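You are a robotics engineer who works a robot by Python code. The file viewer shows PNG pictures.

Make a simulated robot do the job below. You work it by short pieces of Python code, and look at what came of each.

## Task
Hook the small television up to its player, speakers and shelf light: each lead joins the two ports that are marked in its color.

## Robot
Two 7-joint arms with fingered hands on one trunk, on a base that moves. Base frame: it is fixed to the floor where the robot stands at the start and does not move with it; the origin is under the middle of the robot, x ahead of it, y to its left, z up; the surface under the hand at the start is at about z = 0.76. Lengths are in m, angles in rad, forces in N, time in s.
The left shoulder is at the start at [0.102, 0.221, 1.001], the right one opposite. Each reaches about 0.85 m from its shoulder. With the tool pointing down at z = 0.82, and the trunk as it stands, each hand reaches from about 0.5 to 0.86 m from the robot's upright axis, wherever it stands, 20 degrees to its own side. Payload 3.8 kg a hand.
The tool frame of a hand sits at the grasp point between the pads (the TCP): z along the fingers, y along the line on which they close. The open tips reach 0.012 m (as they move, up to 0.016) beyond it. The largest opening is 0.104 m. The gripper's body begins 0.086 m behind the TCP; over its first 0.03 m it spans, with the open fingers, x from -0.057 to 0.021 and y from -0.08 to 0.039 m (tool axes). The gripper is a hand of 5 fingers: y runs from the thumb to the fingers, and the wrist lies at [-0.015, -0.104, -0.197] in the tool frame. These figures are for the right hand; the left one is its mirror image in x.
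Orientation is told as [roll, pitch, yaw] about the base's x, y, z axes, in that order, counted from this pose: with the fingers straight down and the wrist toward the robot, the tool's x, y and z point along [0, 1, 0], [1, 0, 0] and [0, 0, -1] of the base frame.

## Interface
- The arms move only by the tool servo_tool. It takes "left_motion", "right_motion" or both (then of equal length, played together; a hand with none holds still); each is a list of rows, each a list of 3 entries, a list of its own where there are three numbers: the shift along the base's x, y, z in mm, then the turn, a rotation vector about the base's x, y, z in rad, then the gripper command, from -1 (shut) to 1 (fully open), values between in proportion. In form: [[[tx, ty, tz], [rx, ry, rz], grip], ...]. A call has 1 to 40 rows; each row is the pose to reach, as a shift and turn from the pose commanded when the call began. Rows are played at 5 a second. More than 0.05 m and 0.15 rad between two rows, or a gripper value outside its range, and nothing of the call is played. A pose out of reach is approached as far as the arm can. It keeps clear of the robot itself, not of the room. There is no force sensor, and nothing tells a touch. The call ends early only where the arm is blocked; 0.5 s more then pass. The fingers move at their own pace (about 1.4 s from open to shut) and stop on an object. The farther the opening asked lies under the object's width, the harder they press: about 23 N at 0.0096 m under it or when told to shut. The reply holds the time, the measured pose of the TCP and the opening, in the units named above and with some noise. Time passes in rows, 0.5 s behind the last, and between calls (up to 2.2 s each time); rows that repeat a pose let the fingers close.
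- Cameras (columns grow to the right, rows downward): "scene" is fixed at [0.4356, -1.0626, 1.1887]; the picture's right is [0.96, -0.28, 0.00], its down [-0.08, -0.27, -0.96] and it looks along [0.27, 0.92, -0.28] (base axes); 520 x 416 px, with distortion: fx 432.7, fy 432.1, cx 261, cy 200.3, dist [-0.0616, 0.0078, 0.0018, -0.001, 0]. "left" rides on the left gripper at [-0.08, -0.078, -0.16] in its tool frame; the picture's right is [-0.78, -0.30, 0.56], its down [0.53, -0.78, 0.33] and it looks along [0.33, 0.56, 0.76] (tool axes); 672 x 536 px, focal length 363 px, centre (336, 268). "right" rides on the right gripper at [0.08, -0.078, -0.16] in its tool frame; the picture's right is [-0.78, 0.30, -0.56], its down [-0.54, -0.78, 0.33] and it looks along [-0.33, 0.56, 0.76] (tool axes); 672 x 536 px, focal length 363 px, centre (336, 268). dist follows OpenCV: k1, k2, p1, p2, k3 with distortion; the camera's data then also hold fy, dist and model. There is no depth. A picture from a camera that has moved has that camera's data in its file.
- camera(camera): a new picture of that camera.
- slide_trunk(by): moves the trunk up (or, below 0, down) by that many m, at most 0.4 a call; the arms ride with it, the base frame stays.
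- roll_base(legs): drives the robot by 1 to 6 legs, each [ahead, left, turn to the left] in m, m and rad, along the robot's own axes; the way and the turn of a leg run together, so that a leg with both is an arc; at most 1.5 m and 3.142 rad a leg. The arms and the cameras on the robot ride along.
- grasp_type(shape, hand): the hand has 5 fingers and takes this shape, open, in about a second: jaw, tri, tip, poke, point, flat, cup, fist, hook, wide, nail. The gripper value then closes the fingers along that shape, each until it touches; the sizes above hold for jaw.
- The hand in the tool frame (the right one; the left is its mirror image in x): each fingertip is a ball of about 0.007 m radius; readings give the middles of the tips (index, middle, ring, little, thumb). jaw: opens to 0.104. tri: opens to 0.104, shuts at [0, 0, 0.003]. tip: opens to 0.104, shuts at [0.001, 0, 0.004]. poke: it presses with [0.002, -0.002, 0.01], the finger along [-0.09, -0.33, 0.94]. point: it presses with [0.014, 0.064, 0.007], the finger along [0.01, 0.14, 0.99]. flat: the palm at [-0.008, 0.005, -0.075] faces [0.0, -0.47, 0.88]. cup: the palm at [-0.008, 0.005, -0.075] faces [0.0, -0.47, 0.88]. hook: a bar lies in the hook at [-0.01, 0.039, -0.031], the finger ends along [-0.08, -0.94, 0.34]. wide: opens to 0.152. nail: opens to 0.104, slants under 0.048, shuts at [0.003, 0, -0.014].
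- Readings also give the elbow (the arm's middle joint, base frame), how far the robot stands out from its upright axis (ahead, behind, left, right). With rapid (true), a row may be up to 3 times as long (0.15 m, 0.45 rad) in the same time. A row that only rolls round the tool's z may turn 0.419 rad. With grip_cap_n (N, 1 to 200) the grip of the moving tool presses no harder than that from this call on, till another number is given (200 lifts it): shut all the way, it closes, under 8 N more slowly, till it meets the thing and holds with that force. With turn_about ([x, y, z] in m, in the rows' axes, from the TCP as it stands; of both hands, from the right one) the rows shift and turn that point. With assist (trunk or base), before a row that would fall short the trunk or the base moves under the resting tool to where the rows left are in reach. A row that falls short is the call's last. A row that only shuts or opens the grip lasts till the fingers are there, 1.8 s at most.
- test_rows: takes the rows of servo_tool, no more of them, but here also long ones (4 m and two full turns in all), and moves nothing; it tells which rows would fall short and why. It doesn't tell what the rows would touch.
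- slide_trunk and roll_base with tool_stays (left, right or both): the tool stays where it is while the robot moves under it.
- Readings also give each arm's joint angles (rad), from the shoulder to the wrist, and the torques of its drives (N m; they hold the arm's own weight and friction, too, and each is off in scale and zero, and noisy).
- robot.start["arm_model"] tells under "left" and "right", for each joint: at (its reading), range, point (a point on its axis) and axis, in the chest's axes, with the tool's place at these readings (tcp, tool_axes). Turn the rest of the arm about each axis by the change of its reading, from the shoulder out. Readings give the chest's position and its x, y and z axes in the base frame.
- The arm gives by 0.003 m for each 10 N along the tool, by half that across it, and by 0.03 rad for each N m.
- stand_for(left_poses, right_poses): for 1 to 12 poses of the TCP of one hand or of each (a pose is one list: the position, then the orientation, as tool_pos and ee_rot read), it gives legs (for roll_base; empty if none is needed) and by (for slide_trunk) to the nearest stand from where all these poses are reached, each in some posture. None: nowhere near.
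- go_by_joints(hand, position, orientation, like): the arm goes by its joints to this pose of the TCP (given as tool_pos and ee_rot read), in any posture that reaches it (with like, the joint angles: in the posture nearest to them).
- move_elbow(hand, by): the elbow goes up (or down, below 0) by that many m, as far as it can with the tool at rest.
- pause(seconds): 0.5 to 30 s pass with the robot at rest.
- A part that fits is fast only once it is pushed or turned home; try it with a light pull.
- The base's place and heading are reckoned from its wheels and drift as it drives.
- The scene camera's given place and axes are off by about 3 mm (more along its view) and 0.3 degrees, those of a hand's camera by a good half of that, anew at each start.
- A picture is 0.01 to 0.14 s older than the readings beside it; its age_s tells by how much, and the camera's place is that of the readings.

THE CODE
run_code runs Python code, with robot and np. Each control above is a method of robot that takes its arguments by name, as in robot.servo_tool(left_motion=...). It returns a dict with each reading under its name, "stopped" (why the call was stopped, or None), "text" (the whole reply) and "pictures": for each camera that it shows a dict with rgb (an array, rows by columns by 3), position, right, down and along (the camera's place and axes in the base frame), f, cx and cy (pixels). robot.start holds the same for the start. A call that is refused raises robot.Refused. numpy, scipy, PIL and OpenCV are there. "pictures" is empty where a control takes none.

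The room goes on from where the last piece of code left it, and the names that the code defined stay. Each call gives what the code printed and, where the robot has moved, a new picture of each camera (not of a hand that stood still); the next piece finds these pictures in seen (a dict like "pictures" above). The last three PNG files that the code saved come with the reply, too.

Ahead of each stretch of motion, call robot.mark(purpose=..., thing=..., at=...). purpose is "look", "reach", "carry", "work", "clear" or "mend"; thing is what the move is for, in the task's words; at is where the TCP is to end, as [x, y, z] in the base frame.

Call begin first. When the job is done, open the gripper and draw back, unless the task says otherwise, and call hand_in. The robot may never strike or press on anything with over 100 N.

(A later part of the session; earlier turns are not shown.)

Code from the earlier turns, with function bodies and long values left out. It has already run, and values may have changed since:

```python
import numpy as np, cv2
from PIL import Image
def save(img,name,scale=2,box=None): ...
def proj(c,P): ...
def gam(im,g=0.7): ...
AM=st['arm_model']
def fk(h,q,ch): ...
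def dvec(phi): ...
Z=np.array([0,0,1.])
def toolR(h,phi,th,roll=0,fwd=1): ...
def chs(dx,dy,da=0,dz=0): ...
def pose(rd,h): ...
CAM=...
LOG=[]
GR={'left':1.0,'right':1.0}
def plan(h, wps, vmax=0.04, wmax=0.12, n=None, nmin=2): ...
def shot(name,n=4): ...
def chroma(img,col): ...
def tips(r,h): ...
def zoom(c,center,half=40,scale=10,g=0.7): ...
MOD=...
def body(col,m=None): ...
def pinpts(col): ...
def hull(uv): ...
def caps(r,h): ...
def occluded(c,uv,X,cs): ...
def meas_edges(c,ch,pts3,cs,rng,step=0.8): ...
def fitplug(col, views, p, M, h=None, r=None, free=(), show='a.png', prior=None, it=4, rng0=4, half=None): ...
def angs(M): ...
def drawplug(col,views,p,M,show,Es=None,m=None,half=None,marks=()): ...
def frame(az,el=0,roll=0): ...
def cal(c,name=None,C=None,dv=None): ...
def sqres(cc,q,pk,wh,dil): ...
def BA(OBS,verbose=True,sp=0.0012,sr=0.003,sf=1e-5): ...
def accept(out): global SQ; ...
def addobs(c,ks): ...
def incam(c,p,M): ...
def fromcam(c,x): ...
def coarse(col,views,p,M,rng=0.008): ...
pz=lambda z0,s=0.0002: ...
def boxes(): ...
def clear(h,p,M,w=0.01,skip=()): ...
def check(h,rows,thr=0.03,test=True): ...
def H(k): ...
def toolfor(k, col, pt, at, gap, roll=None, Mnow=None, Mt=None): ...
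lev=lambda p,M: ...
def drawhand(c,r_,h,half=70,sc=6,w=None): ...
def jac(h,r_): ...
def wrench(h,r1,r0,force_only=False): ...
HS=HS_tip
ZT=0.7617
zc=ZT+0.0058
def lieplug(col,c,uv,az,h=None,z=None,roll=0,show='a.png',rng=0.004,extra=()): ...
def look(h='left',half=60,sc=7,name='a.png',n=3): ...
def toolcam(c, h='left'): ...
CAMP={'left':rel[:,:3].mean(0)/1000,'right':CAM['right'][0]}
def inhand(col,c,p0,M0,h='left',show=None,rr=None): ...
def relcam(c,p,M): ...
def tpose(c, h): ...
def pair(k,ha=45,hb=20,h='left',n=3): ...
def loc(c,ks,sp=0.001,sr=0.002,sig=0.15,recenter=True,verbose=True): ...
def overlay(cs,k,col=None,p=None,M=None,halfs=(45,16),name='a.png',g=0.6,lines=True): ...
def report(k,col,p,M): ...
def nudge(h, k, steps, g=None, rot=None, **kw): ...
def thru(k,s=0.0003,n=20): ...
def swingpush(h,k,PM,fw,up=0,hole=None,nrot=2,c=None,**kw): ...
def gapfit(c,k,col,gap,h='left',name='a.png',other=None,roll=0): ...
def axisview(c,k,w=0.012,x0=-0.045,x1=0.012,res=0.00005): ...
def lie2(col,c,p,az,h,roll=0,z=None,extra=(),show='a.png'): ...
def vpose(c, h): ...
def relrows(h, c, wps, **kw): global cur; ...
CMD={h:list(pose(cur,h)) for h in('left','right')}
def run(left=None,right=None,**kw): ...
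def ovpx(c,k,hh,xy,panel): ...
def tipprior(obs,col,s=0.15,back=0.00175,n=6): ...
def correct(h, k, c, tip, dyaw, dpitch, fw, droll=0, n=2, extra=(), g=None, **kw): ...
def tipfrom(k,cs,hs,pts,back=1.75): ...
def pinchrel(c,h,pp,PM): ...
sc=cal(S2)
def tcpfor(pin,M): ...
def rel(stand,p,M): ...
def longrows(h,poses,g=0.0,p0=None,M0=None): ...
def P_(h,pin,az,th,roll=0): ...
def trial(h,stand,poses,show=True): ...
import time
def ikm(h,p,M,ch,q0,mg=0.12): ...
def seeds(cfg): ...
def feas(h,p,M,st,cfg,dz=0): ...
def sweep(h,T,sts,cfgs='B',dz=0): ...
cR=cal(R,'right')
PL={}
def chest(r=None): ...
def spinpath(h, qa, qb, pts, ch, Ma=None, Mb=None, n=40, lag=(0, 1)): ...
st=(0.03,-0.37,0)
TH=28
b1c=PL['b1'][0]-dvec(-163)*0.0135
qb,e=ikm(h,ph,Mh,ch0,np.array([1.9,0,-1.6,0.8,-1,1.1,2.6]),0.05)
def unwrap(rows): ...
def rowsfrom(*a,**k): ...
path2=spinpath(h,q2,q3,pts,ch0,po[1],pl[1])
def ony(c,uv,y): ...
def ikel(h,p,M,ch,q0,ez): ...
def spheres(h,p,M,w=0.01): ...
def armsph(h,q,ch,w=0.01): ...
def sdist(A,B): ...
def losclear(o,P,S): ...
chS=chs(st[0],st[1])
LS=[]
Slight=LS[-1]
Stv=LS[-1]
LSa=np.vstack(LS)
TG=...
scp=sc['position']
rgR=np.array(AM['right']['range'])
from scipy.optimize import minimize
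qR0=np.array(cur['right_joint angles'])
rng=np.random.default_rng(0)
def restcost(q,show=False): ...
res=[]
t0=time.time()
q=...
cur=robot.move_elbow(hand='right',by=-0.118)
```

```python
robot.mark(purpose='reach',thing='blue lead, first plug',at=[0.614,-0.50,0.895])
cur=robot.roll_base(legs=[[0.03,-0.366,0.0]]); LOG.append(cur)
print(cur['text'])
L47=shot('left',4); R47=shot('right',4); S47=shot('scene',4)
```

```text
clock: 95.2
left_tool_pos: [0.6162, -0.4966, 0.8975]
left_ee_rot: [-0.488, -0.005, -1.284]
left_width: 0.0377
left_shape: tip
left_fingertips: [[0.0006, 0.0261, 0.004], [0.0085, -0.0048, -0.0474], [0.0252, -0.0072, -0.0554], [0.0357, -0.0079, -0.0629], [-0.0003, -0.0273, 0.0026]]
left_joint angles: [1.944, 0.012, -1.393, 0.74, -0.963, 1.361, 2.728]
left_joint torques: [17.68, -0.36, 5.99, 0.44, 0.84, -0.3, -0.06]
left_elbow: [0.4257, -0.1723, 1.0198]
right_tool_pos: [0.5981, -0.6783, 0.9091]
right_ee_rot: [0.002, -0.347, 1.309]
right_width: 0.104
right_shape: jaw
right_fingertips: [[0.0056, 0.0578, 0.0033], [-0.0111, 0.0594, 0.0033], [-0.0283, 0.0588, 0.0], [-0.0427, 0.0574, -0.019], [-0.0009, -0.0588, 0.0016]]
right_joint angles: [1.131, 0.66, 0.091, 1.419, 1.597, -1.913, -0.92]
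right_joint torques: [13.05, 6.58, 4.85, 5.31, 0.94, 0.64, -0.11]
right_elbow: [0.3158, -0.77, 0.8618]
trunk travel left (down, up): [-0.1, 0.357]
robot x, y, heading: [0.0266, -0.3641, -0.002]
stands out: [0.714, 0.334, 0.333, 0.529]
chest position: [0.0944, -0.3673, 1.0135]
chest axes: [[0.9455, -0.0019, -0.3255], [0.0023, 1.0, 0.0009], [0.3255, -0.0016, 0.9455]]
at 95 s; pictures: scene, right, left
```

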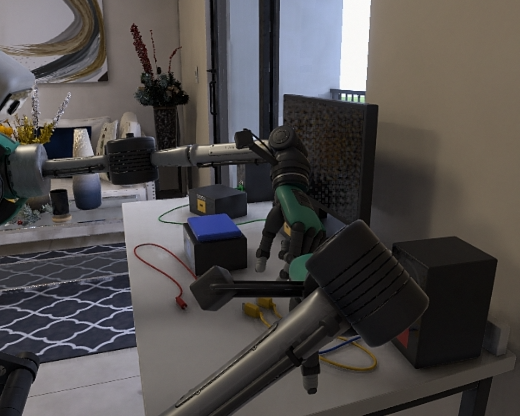

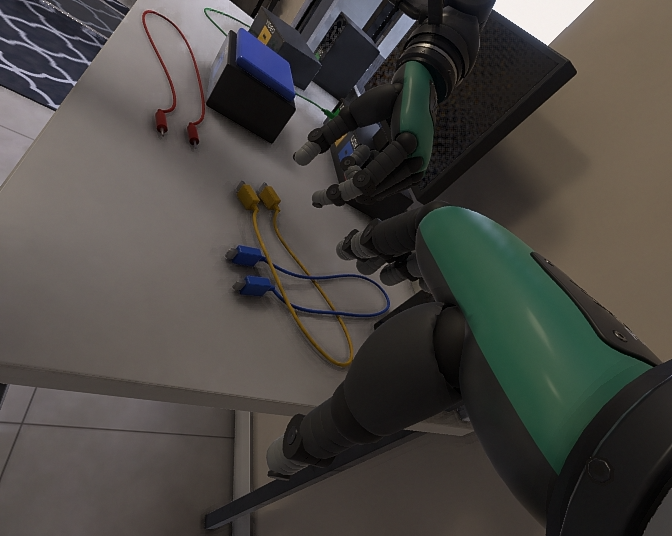

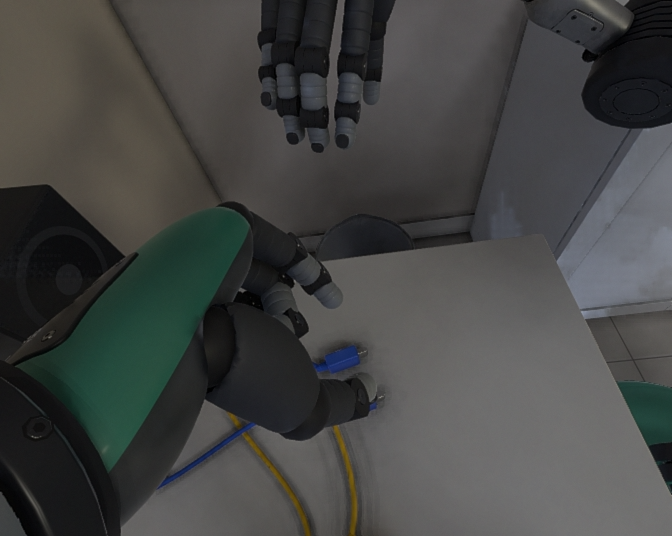

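```python
cl=cal(L47); cr=cal(R47); NEW={}
def standprior(col): return lambda p,M:np.r_[[M[2,0]/0.02]*30,[(angs(M)[2]-90)/1.5]*30]
M_=frame(-163,0,90); p_=coarse('B',[cl,cr],PL['b2'][0],M_,0.010)
NEW['b2']=fitplug('B',[cl,cr],p_,M_,'left',cur,free=('L','w','t'),prior=standprior('B'),show='a.png'); z_=NEW['b2'][0][2]
for n,col,az in[('b1','B',-163),('y1','Y',125.5),('y2','Y',125.5),('r1','R',-79),('r2','R',-78)]:
    zz=z_ if col!='R' else z_-0.0045; M_=frame(az,0,90 if col!='R' else 0); p0=np.r_[PL[n][0][:2]+(NEW['b2'][0]-PL['b2'][0])[:2],zz]
    p_=coarse(col,[cr],p0,M_,0.005)
    pr=lambda p,M:np.r_[[(p[2]-zz)/0.0003]*60,[M[2,0]/0.02]*60,[(angs(M)[2]-90)/1.5]*(0 if col=='R' else 60)]
    NEW[n]=fitplug(col,[cr],p_,M_,prior=pr,show='b.png' if n=='b1' else None)
for n in NEW: print(n,((NEW[n][0]-PL[n][0])*1000).round(1))
```

```text
plug [ 0.6159 -0.5332  0.7666] az -162.7 el 0.0 roll 90.1 n [66, 75] med res 0.04 px sd mm [0.11 0.14 0.16] deg [0.4 0.4 0.3] {'L': np.float64(0.0304), 'w': np.float64(0.0197), 't': np.float64(0.0108)}
plug [ 0.6084 -0.4934  0.7666] az -161.1 el 0.0 roll 89.9 n [84] med res 0.03 px sd mm [0.2  0.38 0.06] deg [0.3 1.3 0.2] {}
plug [ 0.6406 -0.3519  0.7666] az 126.5 el -0.0 roll 90.0 n [69] med res 0.01 px sd mm [0.35 0.44 0.06] deg [0.3 1.9 0.2] {}
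plug [ 0.6089 -0.3728  0.7666] az 127.9 el -0.0 roll 90.0 n [78] med res 0.01 px sd mm [0.33 0.45 0.06] deg [0.3 1.7 0.2] {}
plug [ 0.5344 -0.3064  0.7621] az -74.0 el 0.0 roll -0.0 n [39] med res 0.00 px sd mm [0.33 0.85 0.06] deg [0.9 0.2 2. ] {}
plug [ 0.4972 -0.3245  0.7621] az -75.7 el 0.0 roll -0.0 n [49] med res 0.00 px sd mm [0.22 0.48 0.06] deg [0.9 0.2 0.9] {}
b2 [-1.   1.3 -5.1]
b1 [ 2.2  2.9 -5.1]
y1 [ 2.8  4.7 -6.4]
y2 [ 2.   6.7 -5.2]
r1 [  3.4  18.  -13.9]
r2 [  3.7  11.  -13.2]
at 95 s; pictures: a.png, b.png
```

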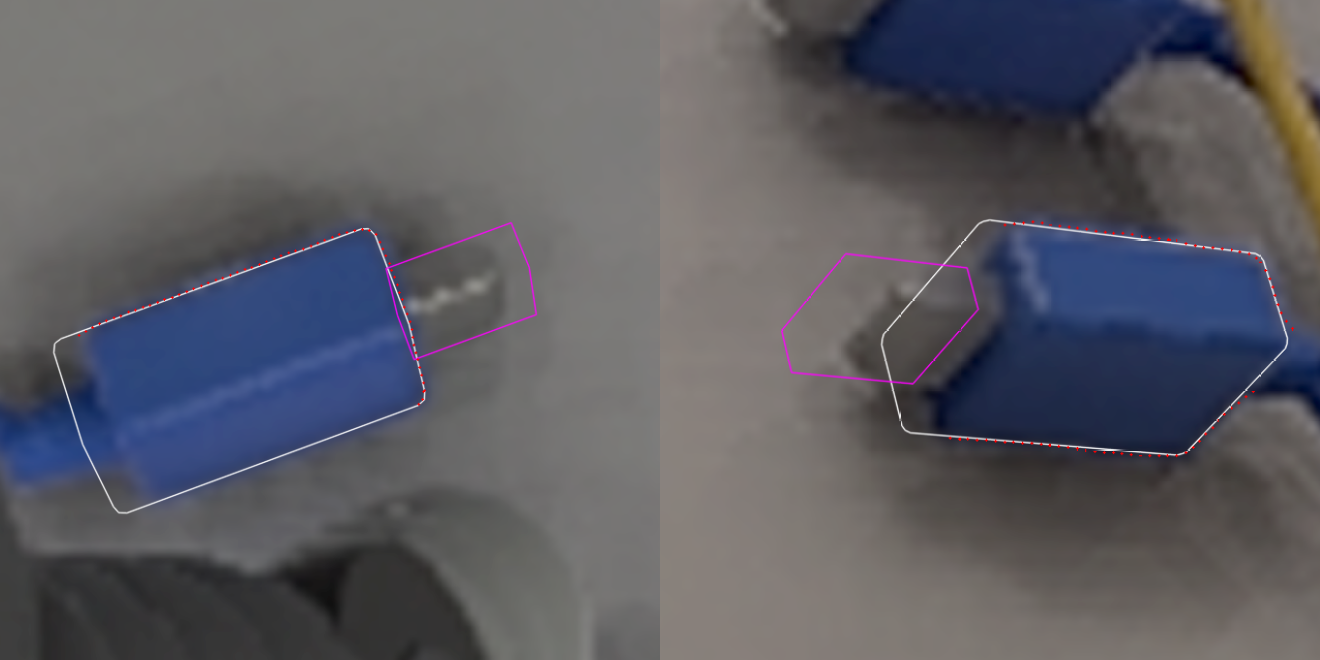

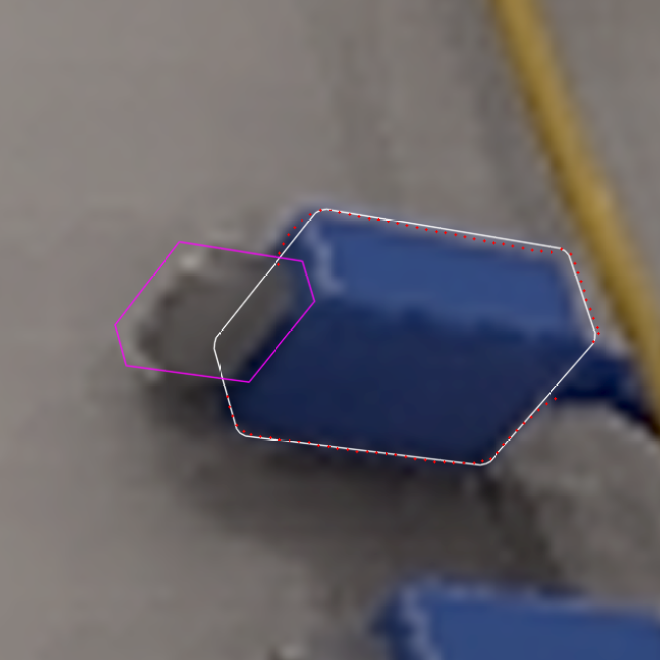

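```python
def standfit(col,c,p0,az,h=None,free=(),show=None,rng=0.006,roll=90):
    zz=ZT+(MOD[col]['w']/2 if roll else MOD[col]['t']/2) if col in 'BY' else zc; M_=frame(az,0,roll if col in 'BY' else 0)
    p_=coarse(col,[c],np.r_[p0[:2],zz],M_,rng); o=c['position']; p_=o+(p_-o)*(zz-o[2])/(p_[2]-o[2])
    pr=lambda p,M:np.r_[[(p[2]-zz)/0.0003]*60,[M[2,0]/0.02]*60,[(angs(M)[2]-roll)/1.5]*(60 if col in 'BY' else 0)]
    return fitplug(col,[c],p_,M_,h,cur if h else None,prior=pr,show=show,free=free)
print('left'); a=standfit('B',cl,PL['b2'][0],-163,None,free=('L',),show='a.png')
print('right')
for n,col,az in[('b2','B',-163),('b1','B',-163),('y1','Y',125.5),('y2','Y',125.5),('r1','R',-79),('r2','R',-78)]:
    NEW[n]=standfit(col,cr,PL[n][0],az); 
print('world by R0'); W0={}
for n,col,az in[('b2','B',-163),('b1','B',-163),('y1','Y',125.5),('y2','Y',125.5),('r1','R',-79),('r2','R',-78)]:
    W0[n]=standfit(col,cR,PL[n][0],az)
for n in NEW: print(n,((NEW[n][0]-W0[n][0])*1000).round(1))
# the left hand's fingertips as the right and scene cameras see them
T_=tips(cur,'left'); ims=[]
for c,hh in((cr,50),(cal(S47),30)):
    im,T=zoom(c,proj(c,T_[[0,4]].mean(0)),hh,400//hh)
    for i in(0,4):
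        uv=proj(c,T_[i]); r=0.007*c['f']/np.linalg.norm(T_[i]-c['position'])*(400//hh); cv2.circle(im,tuple(np.round(T(uv)).astype(int).tolist()),int(r),(255,255,0),1)
    ims.append(cv2.resize(im,(800,800)))
Image.fromarray(np.hstack(ims)).save('b.png')
```

```text
left
plug [ 0.6156 -0.5312  0.7719] az -162.5 el -0.0 roll 90.8 n [114] med res 0.12 px sd mm [0.12 0.16 0.06] deg [0.4 0.7 0.2] {'L': np.float64(0.0269)}
right
plug [ 0.6167 -0.5376  0.7719] az -161.6 el 0.0 roll 89.7 n [83] med res 0.04 px sd mm [0.23 0.27 0.06] deg [0.3 1.  0.2] {}
plug [ 0.606  -0.4993  0.7719] az -159.7 el 0.0 roll 89.9 n [86] med res 0.03 px sd mm [0.2  0.43 0.06] deg [0.3 1.4 0.2] {}
plug [ 0.6376 -0.361   0.7719] az 125.0 el -0.0 roll 90.0 n [59] med res 0.01 px sd mm [0.33 0.41 0.06] deg [0.3 1.8 0.2] {}
plug [ 0.6068 -0.3801  0.7719] az 126.1 el -0.0 roll 90.0 n [78] med res 0.01 px sd mm [0.29 0.39 0.06] deg [0.3 1.5 0.2] {}
plug [ 0.5337 -0.3165  0.7675] az -73.9 el 0.0 roll -0.0 n [38] med res 0.00 px sd mm [0.17 0.71 0.06] deg [0.9 0.2 3. ] {}
plug [ 0.4971 -0.3341  0.7675] az -76.4 el 0.0 roll -0.0 n [50] med res 0.00 px sd mm [0.23 0.47 0.06] deg [0.9 0.2 0.9] {}
world by R0
plug [ 0.6156 -0.5344  0.7719] az -165.8 el -0.0 roll 90.1 n [61] med res 0.01 px sd mm [0.41 0.46 0.06] deg [0.3 1.8 0.2] {}
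plug [ 0.6047 -0.4963  0.7719] az -164.7 el 0.0 roll 90.1 n [66] med res 0.03 px sd mm [0.37 0.43 0.06] deg [0.3 2.  0.2] {}
plug [ 0.6365 -0.3564  0.7719] az 130.5 el 0.0 roll 89.8 n [60] med res 0.00 px sd mm [0.44 0.39 0.06] deg [0.3 1.3 0.2] {}
plug [ 0.6043 -0.3794  0.7719] az 130.1 el -0.0 roll 89.8 n [61] med res 0.00 px sd mm [0.48 0.36 0.06] deg [0.3 1.3 0.2] {}
plug [ 0.5342 -0.325   0.7675] az -74.9 el 0.0 roll -0.0 n [68] med res 0.00 px sd mm [0.3  0.21 0.06] deg [0.9 0.2 1.1] {}
plug [ 0.4957 -0.3359  0.7675] az -74.7 el 0.0 roll 0.1 n [71] med res 0.00 px sd mm [0.28 0.18 0.06] deg [0.9 0.2 1. ] {}
b2 [ 1.1 -3.2 -0. ]
b1 [ 1.3 -3.  -0. ]
y1 [ 1.2 -4.6 -0. ]
y2 [ 2.5 -0.7 -0. ]
r1 [-0.5  8.5 -0. ]
r2 [1.4 1.7 0. ]
at 95 s; pictures: a.png, b.png
```

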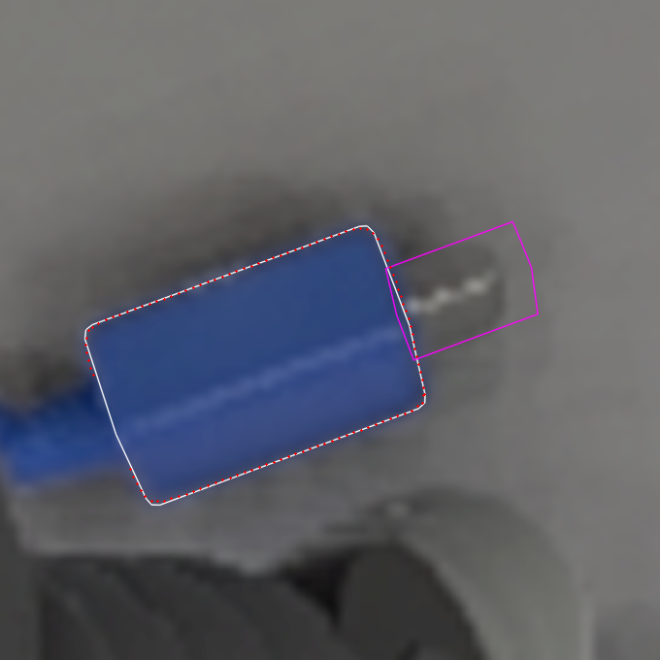

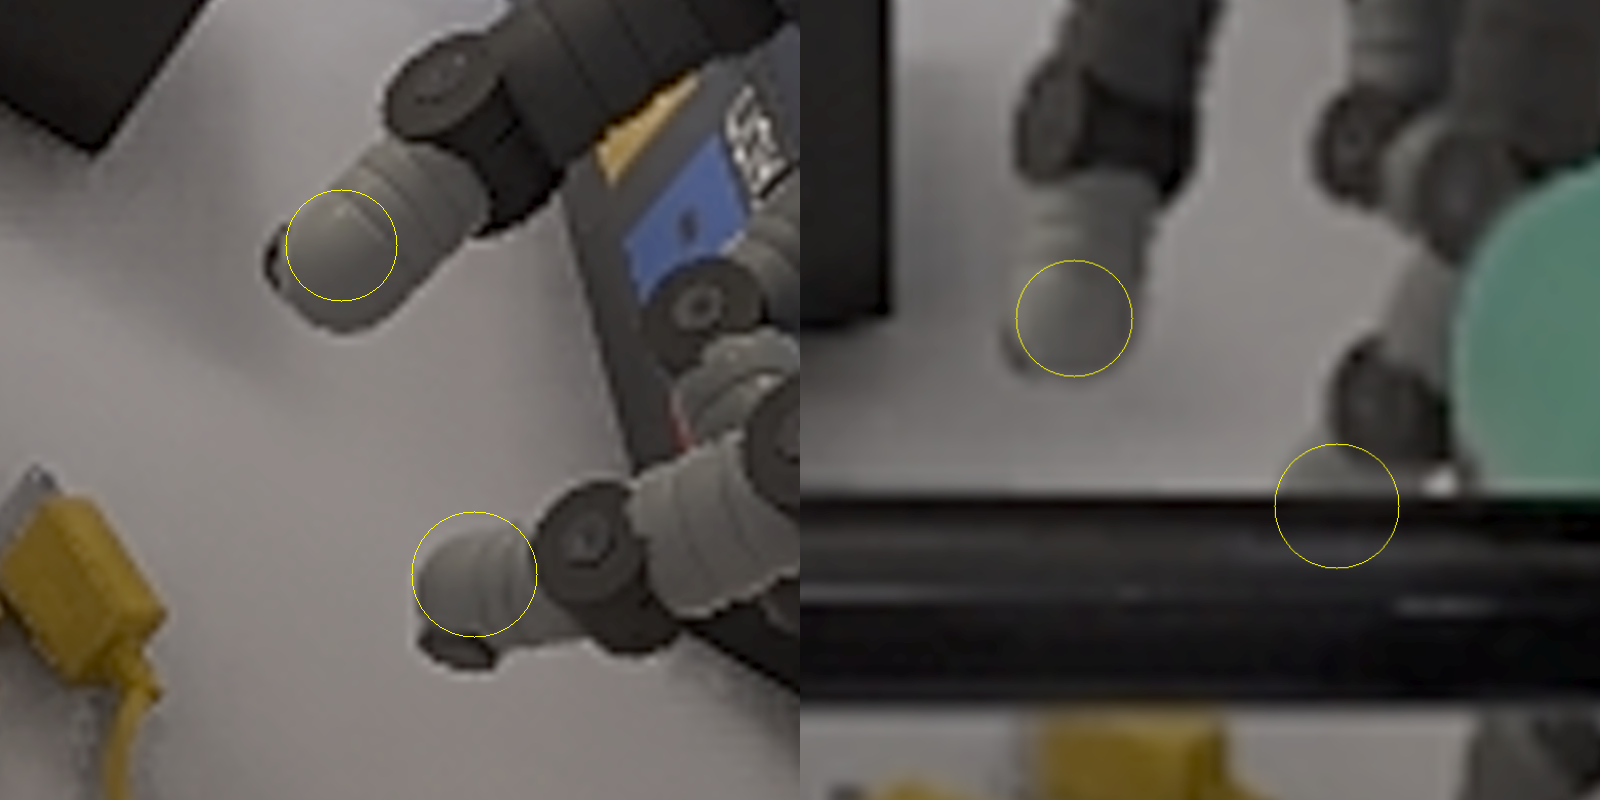

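```python
MOD['B'].update(L=0.0269,pin=0.009)
def tipat(h,i,P,M,f=None):
    f=np.array(cur[h+'_fingertips'][i]) if f is None else np.array(f); return np.array(P)-M@f
b1=np.array([0.6048,-0.4930,ZT]); az=-162.5; d=dvec(az); u=dvec(az+90); M=toolR('left',az,TH)
tgt=tipat('left',0,b1-0.013*d+0.0143*u+0.042*Z,M)
rows=plan('left',[(tgt,M,None)],vmax=0.03); check('left',rows)
robot.mark(purpose='reach',thing='blue lead, first plug',at=[float(x) for x in tgt])
run(left=rows); L48=look('left',70,6)
cl=cal(L48); pp,PM=standfit('B',cl,b1,az,'left',show='b.png',free=('L',))
```

```text
6 rows; clearance {}
['every row is in reach']
t 96.8 stopped None
left [ 0.6144 -0.4764  0.8078] [-0.487 -0.005 -1.266] w 0.0377 q [ 1.79  0.12 -1.44  0.88 -1.01  1.23  2.68] tau [16.75 -0.61  7.06  1.24  0.77 -0.41  0.03]
["left joints allow a turn about the tool's z of: [0.349, -0.175]"]
 meas-cmd [  29.6 -365.8   -2.2   -6.2  -10.8   -6.3]
plug [ 0.6025 -0.4927  0.7719] az -162.8 el 0.0 roll 91.8 n [157] med res 0.07 px sd mm [0.07 0.08 0.06] deg [0.3 0.3 0.2] {'L': np.float64(0.027)}
at 97 s; pictures: scene, left, a.png, b.png
```

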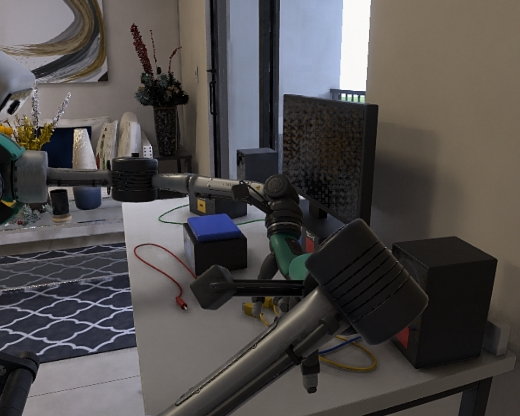

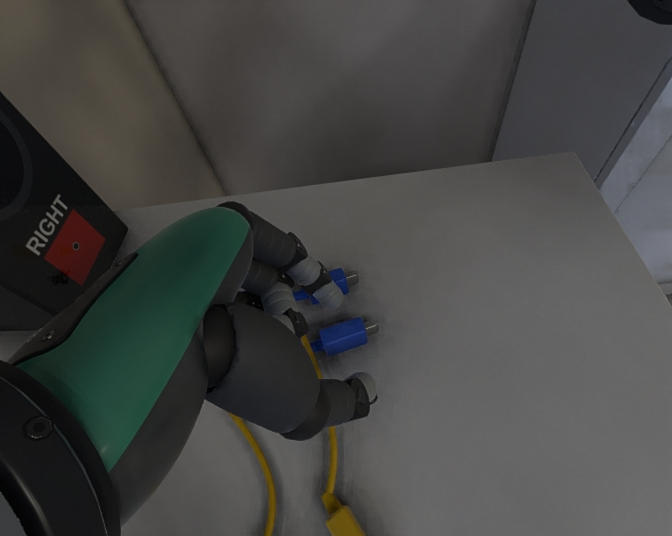

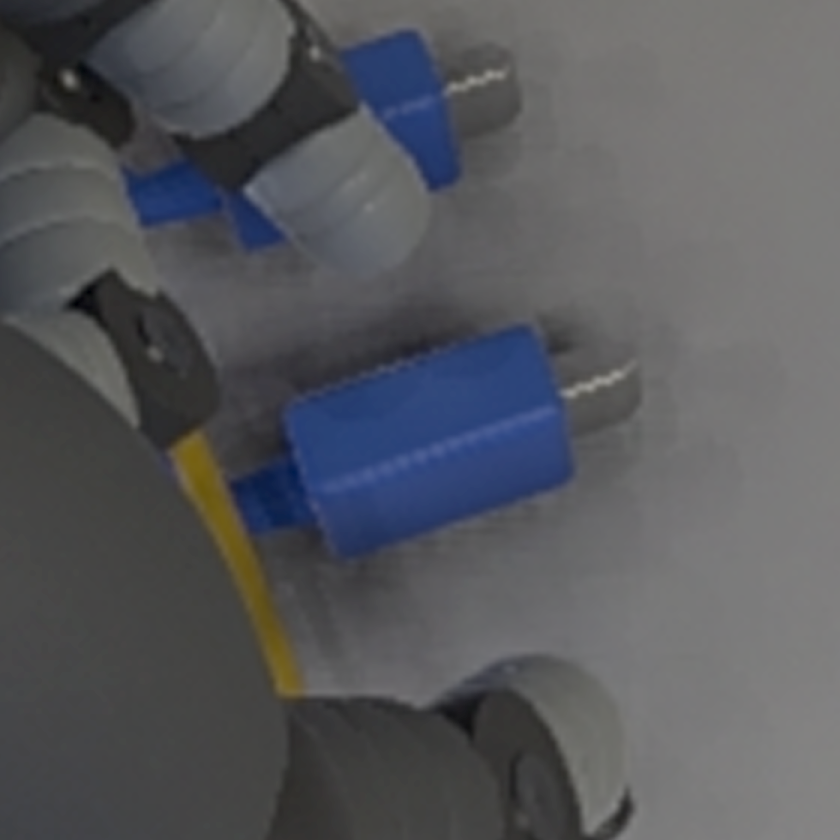

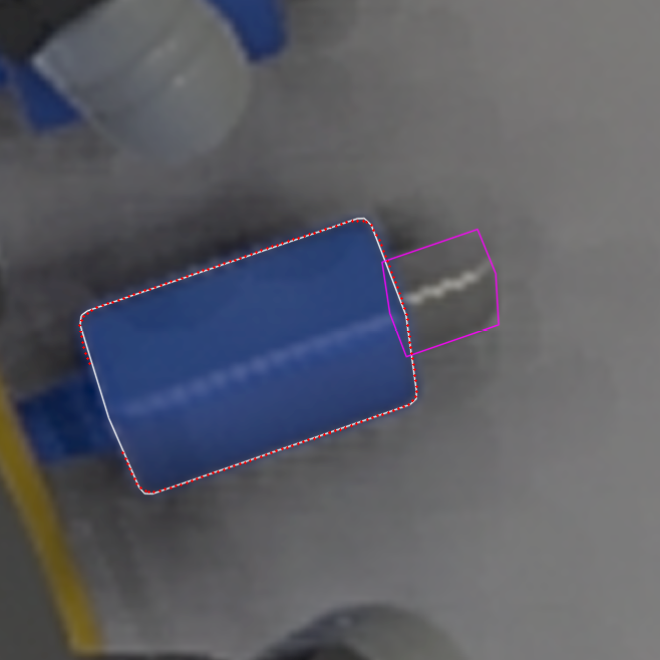

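```python
for h_ in('left','right'): CMD[h_]=list(pose(cur,h_))
def topple(h,c,pp,az,fi,side,along=-0.0135,t=0.011,R_=0.007,far=1.0,test=True):
    # finger fi stands on `side` (+1: left of the plug) and rolls the plug over, away from it
    d=dvec(az); u=dvec(az+90)*side; p,M=tpose(c,h); f=p+M@np.array(cur[h+'_fingertips'][fi]); base=np.r_[pp[:2],ZT]+along*d; c0=(t/2+R_)*1000
    print('finger now',((f-base)@np.c_[d,u,Z]*1000).round(1))
    way=[(c0+2,27),(c0+2,18),(c0+0.5,17),(c0-4,18.5),(c0-9,21.5),(c0-14.5,25),(c0-20.5*far,27)]
    return [[[float(a) for a in (base+(uu*u+hh*Z)/1000-f)*1000],[0,0,0],GR[h]] for uu,hh in way]
rows=topple('left',L48,pp,-162.8,0,+1); check('left',rows)
robot.mark(purpose='work',thing='blue plug, tipped flat to match the slot',at=[float(x) for x in pose(cur,'left')[0]+np.array(rows[-1][0])/1000])
run(left=rows); L49=look('left',70,6); R49=shot('right',3)
a,_=zoom(R49,proj(cal(R49),pp),50,8); Image.fromarray(a).save('b.png')
```

```text
finger now [-1.  12.4 41.7]
7 rows; clearance {'table': (0.0106, 'part', 0, 'row', 2)}
['every row is in reach']
t 98.6 stopped None
left [ 0.6077 -0.457   0.7933] [-0.487 -0.006 -1.264] w 0.0378 q [ 1.76  0.2  -1.45  0.99 -1.02  1.2   2.68] tau [17.1  -1.18  6.99  0.78  0.79 -0.22  0.03]
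["left joints allow a turn about the tool's z of: [0.349, -0.175]"]
 meas-cmd [ 0.3  0.3  0.2 -1.  -0.3  2. ]
at 99 s; pictures: scene, left, a.png, b.png
```

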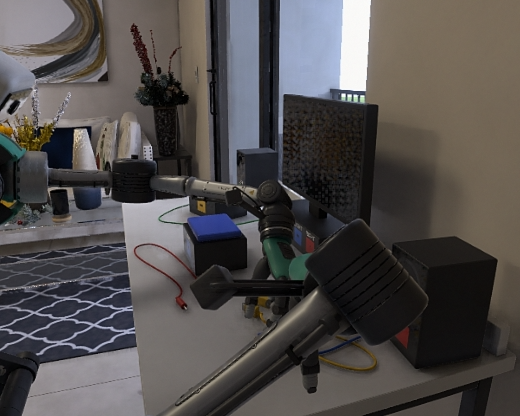

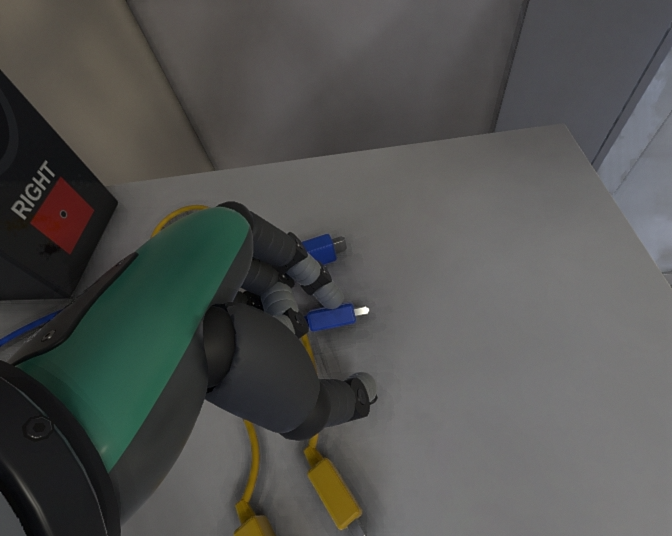

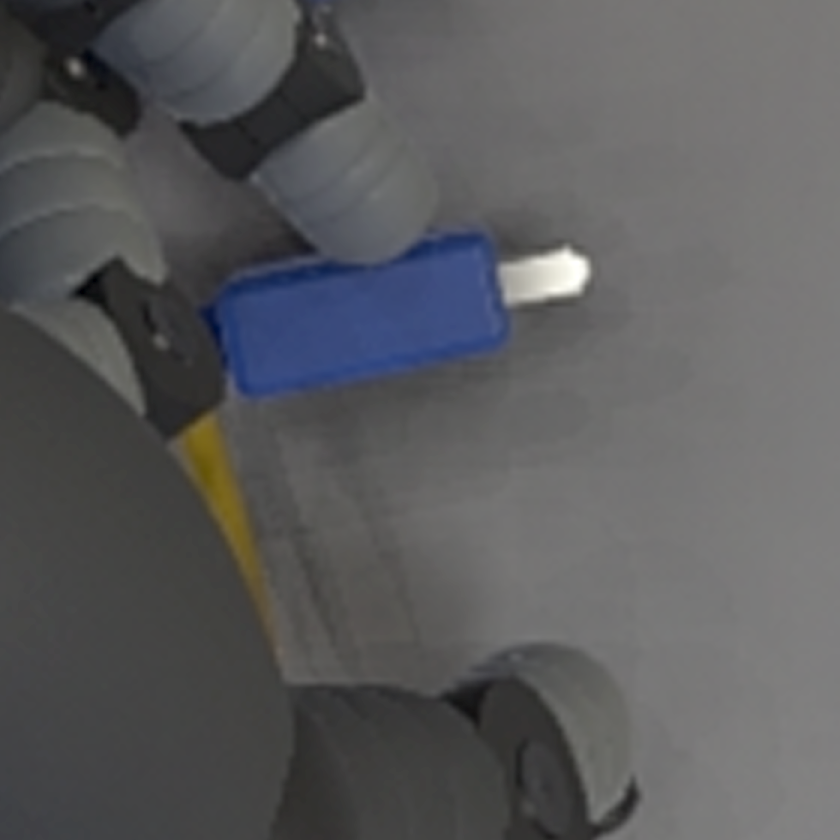

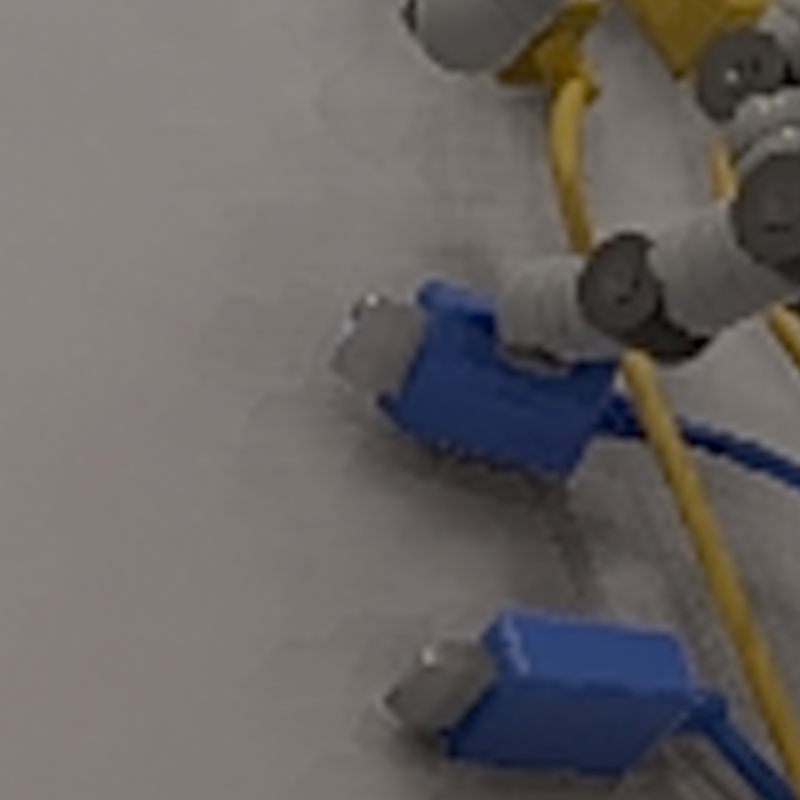

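```python
cl=cal(L49)
# align the right camera to the left one by the untouched second blue plug
b2L=standfit('B',cal(L47),PL['b2'][0],-163)[0]; cr=cal(R49); b2R=standfit('B',cr,PL['b2'][0],-163)[0]
ROFF=b2L-b2R; print(ROFF)
def calR(c):
    o=cal(c); o['position']=o['position']+ROFF; return o
cr=calR(R49)
def touchprior(col,n=60): return lambda p,M:np.r_[[((p+body(col)@M.T)[:,2].min()-ZT)/0.0005]*n]
M_=frame(-170,0,120); p_=coarse('B',[cl,cr],np.r_[pp[:2]+[-0.002,0.012],ZT+0.011],M_,0.008)
p2,M2=fitplug('B',[cl,cr],p_,M_,'left',cur,prior=touchprior('B'),it=5)
pt,Mt=tpose(L49,'left'); print('index in plug frame',((pt+Mt@np.array(cur['left_fingertips'][0])-p2)@M2*1000).round(1))
```

```text
plug [ 0.6156 -0.5312  0.7719] az -162.5 el -0.0 roll 90.8 n [113] med res 0.13 px sd mm [0.1  0.16 0.06] deg [0.4 0.7 0.2] {}
plug [ 0.6152 -0.5365  0.7719] az -161.7 el 0.0 roll 89.7 n [87] med res 0.05 px sd mm [0.23 0.28 0.06] deg [0.3 0.9 0.2] {}
[0.0003 0.0053 0.    ]
plug [ 0.6015 -0.4795  0.7729] az -168.3 el -4.8 roll 120.5 n [126, 66] med res 0.08 px sd mm [0.11 0.08 0.1 ] deg [0.3 0.2 0.6] {}
index in plug frame [-12.3  11.  -11.9]
at 99 s; pictures: a.png
```

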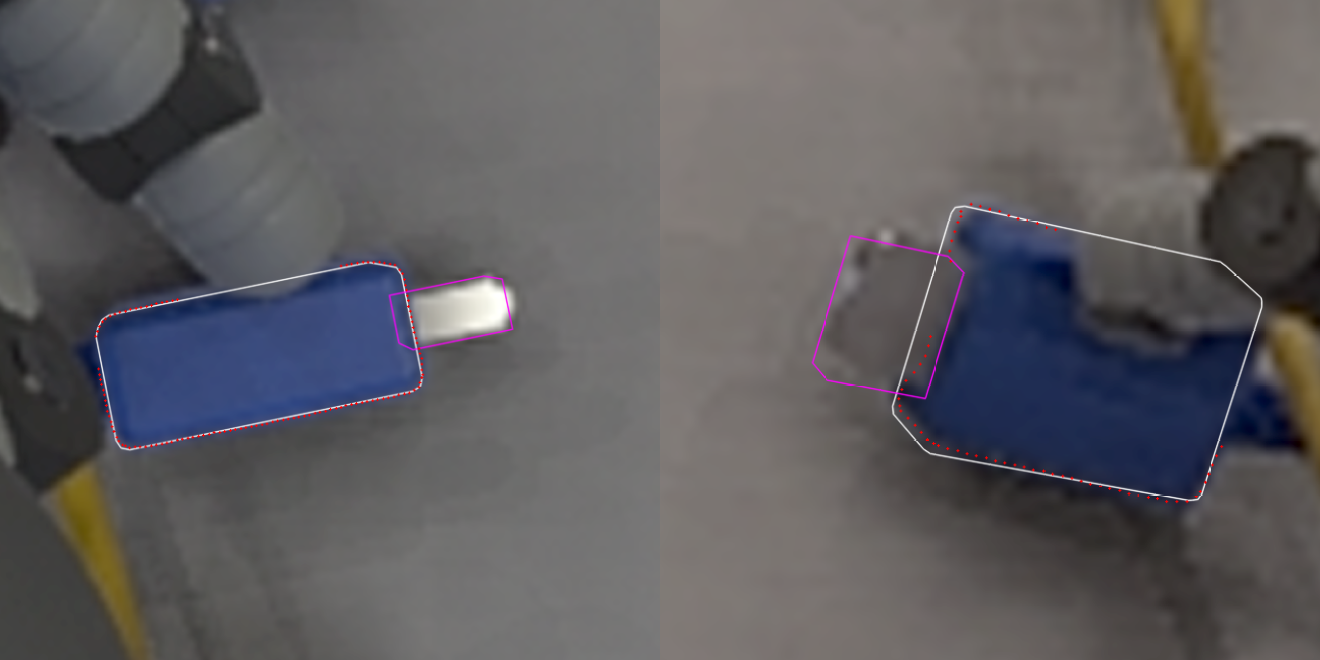

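```python
u=dvec(-168+90)
rows=[[[float(a) for a in u*uu+Z*hh],[0,0,0],GR['left']] for uu,hh in[(-4,-0.9),(-8.5,-2.5),(-12.5,-4.8),(-16,-7.2)]]
run(left=rows); L50=look('left',70,6); R50=shot('right',3)
a,_=zoom(R50,proj(calR(R50),p2),50,8); Image.fromarray(a).save('b.png')
```

```text
t 99.8 stopped None
left [ 0.6034 -0.4411  0.7859] [-0.49  -0.006 -1.265] w 0.0378 q [ 1.75  0.26 -1.45  1.05 -1.02  1.19  2.68] tau [16.51 -0.82  7.4   1.11  0.69 -0.32  0.04]
["left joints allow a turn about the tool's z of: [0.524, -0.175]"]
 meas-cmd [-0.7  0.5  0.  -1.9  2.6  1. ]
at 100 s; pictures: scene, left, a.png, b.png
```

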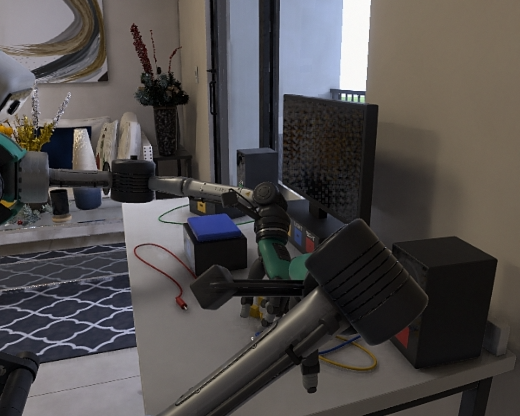

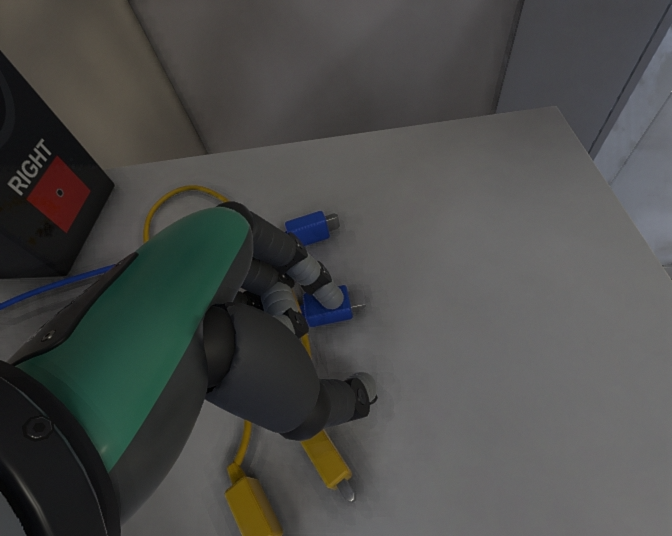

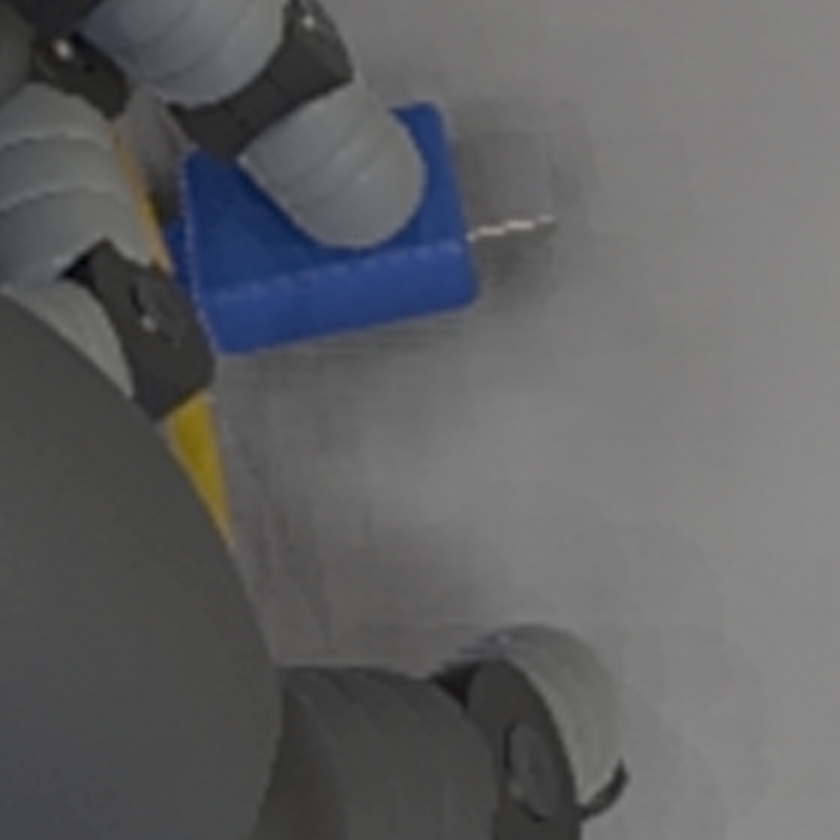

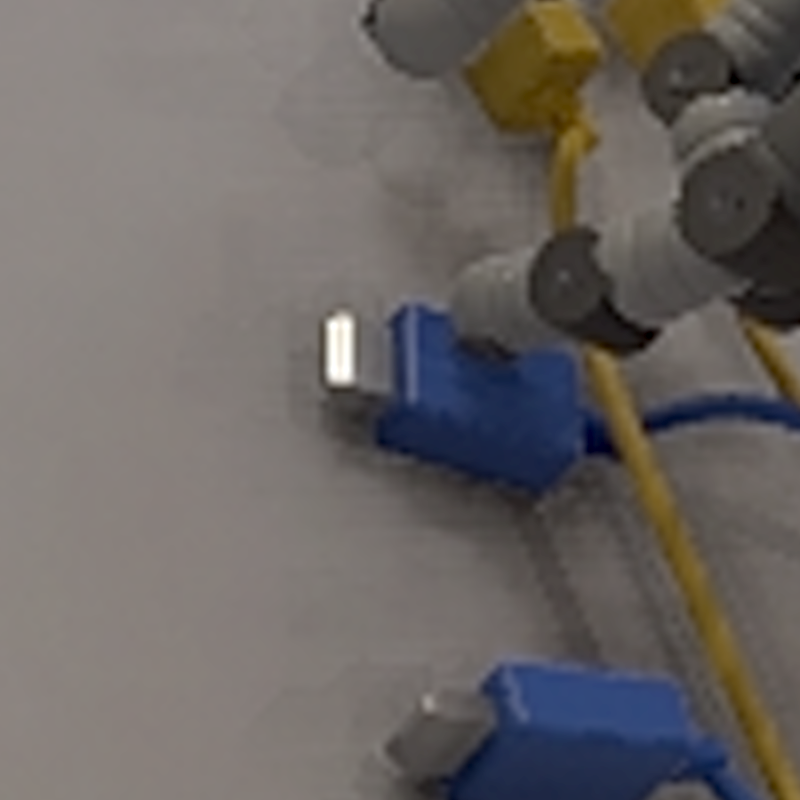

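```python
cl=cal(L50); cr=calR(R50)
M_=frame(-170,0,170); p_=coarse('B',[cl,cr],np.r_[p2[:2]+[-0.002,0.013],ZT+0.007],M_,0.008)
p3,M3=fitplug('B',[cl,cr],p_,M_,'left',cur,prior=touchprior('B'),it=5)
pt,Mt=tpose(L50,'left'); print('index in plug frame',((pt+Mt@np.array(cur['left_fingertips'][0])-p3)@M3*1000).round(1))
save(gam(R50['rgb'],0.6),'b.png',4,(180,140,420,390))
```

```text
plug [ 0.5995 -0.4706  0.7704] az -170.1 el -1.5 roll 157.1 n [137, 66] med res 0.07 px sd mm [0.07 0.1  0.11] deg [0.6 0.4 0.3] {}
index in plug frame [-10.8   5.8 -10.3]
at 100 s; pictures: a.png, b.png
```

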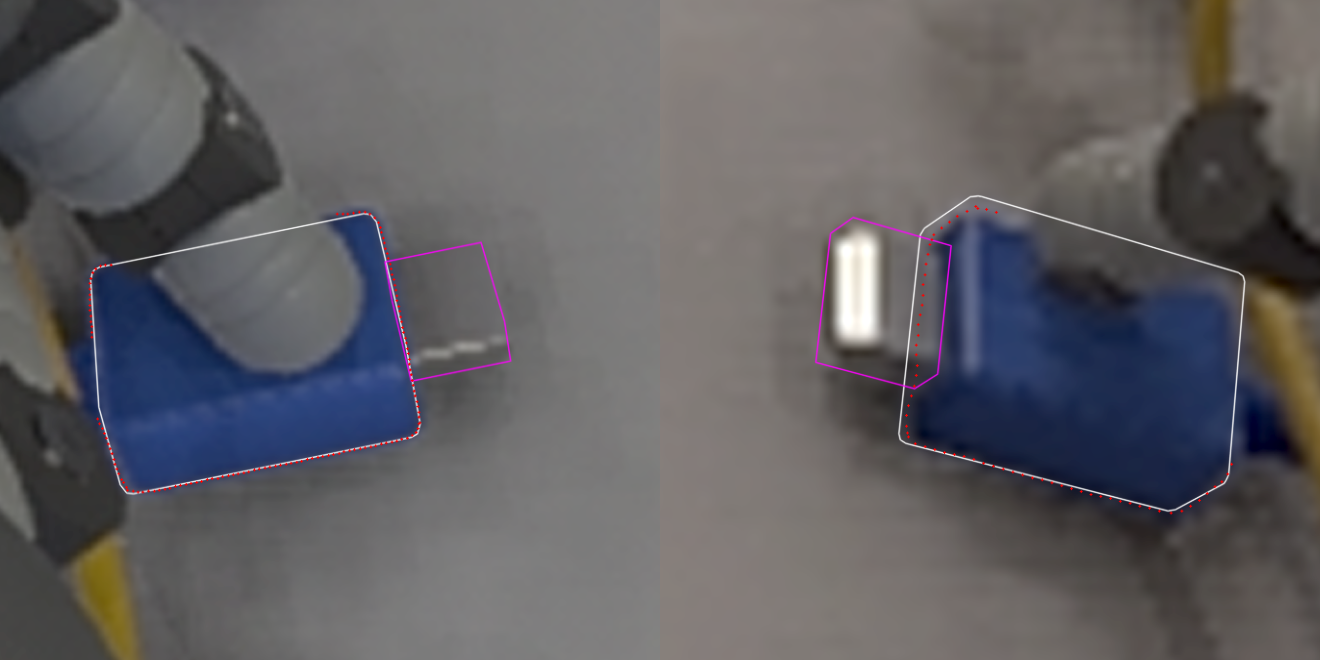

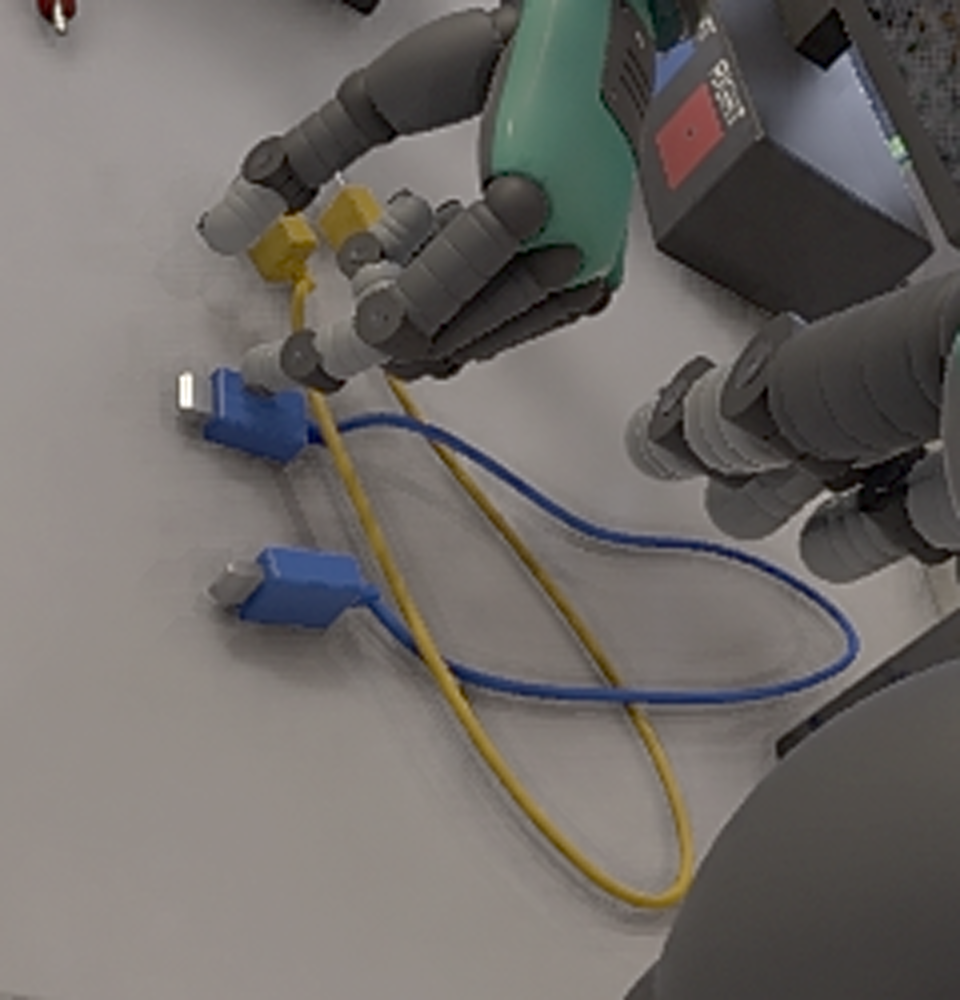

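```python
u=dvec(-170+90)
rows=[[[float(a) for a in u*uu+Z*hh],[0,0,0],GR['left']] for uu,hh in[(-2.2,-1.8),(-4.2,-3.7)]]
run(left=rows); L51=shot('left',4); R51=shot('right',3)
cl=cal(L51); cr=calR(R51)
M_=frame(-170,0,175); p_=coarse('B',[cl,cr],np.r_[p3[:2]+[0,0.002],ZT+0.0065],M_,0.005)
p4,M4=fitplug('B',[cl,cr],p_,M_,'left',cur,prior=touchprior('B'),it=5)
pt,Mt=tpose(L51,'left'); fi=pt+Mt@np.array(cur['left_fingertips'][0]); print('index in plug frame',((fi-p4)@M4*1000).round(1),'height',(fi[2]-ZT)*1000)
save(gam(R51['rgb'],0.6),'b.png',4,(180,140,420,390))
```

```text
t 100.7 stopped None
left [ 0.6029 -0.4387  0.7843] [-0.489 -0.011 -1.265] w 0.0388 q [ 1.74  0.27 -1.45  1.06 -1.02  1.19  2.67] tau [14.31  0.57  5.91  0.83  0.01  0.05 -0.07]
["left joints allow a turn about the tool's z of: [0.524, -0.175]"]
 meas-cmd [-0.4 -1.2  2.1 -6.3  0.1  1. ]
plug [ 0.5999 -0.4688  0.7694] az -170.6 el -1.1 roll 165.1 n [134, 64] med res 0.07 px sd mm [0.07 0.12 0.15] deg [1.2 0.5 0.4] {}
index in plug frame [ -9.9   4.9 -10.7] height 19.48843945927592
at 101 s; pictures: scene, left, a.png, b.png
```

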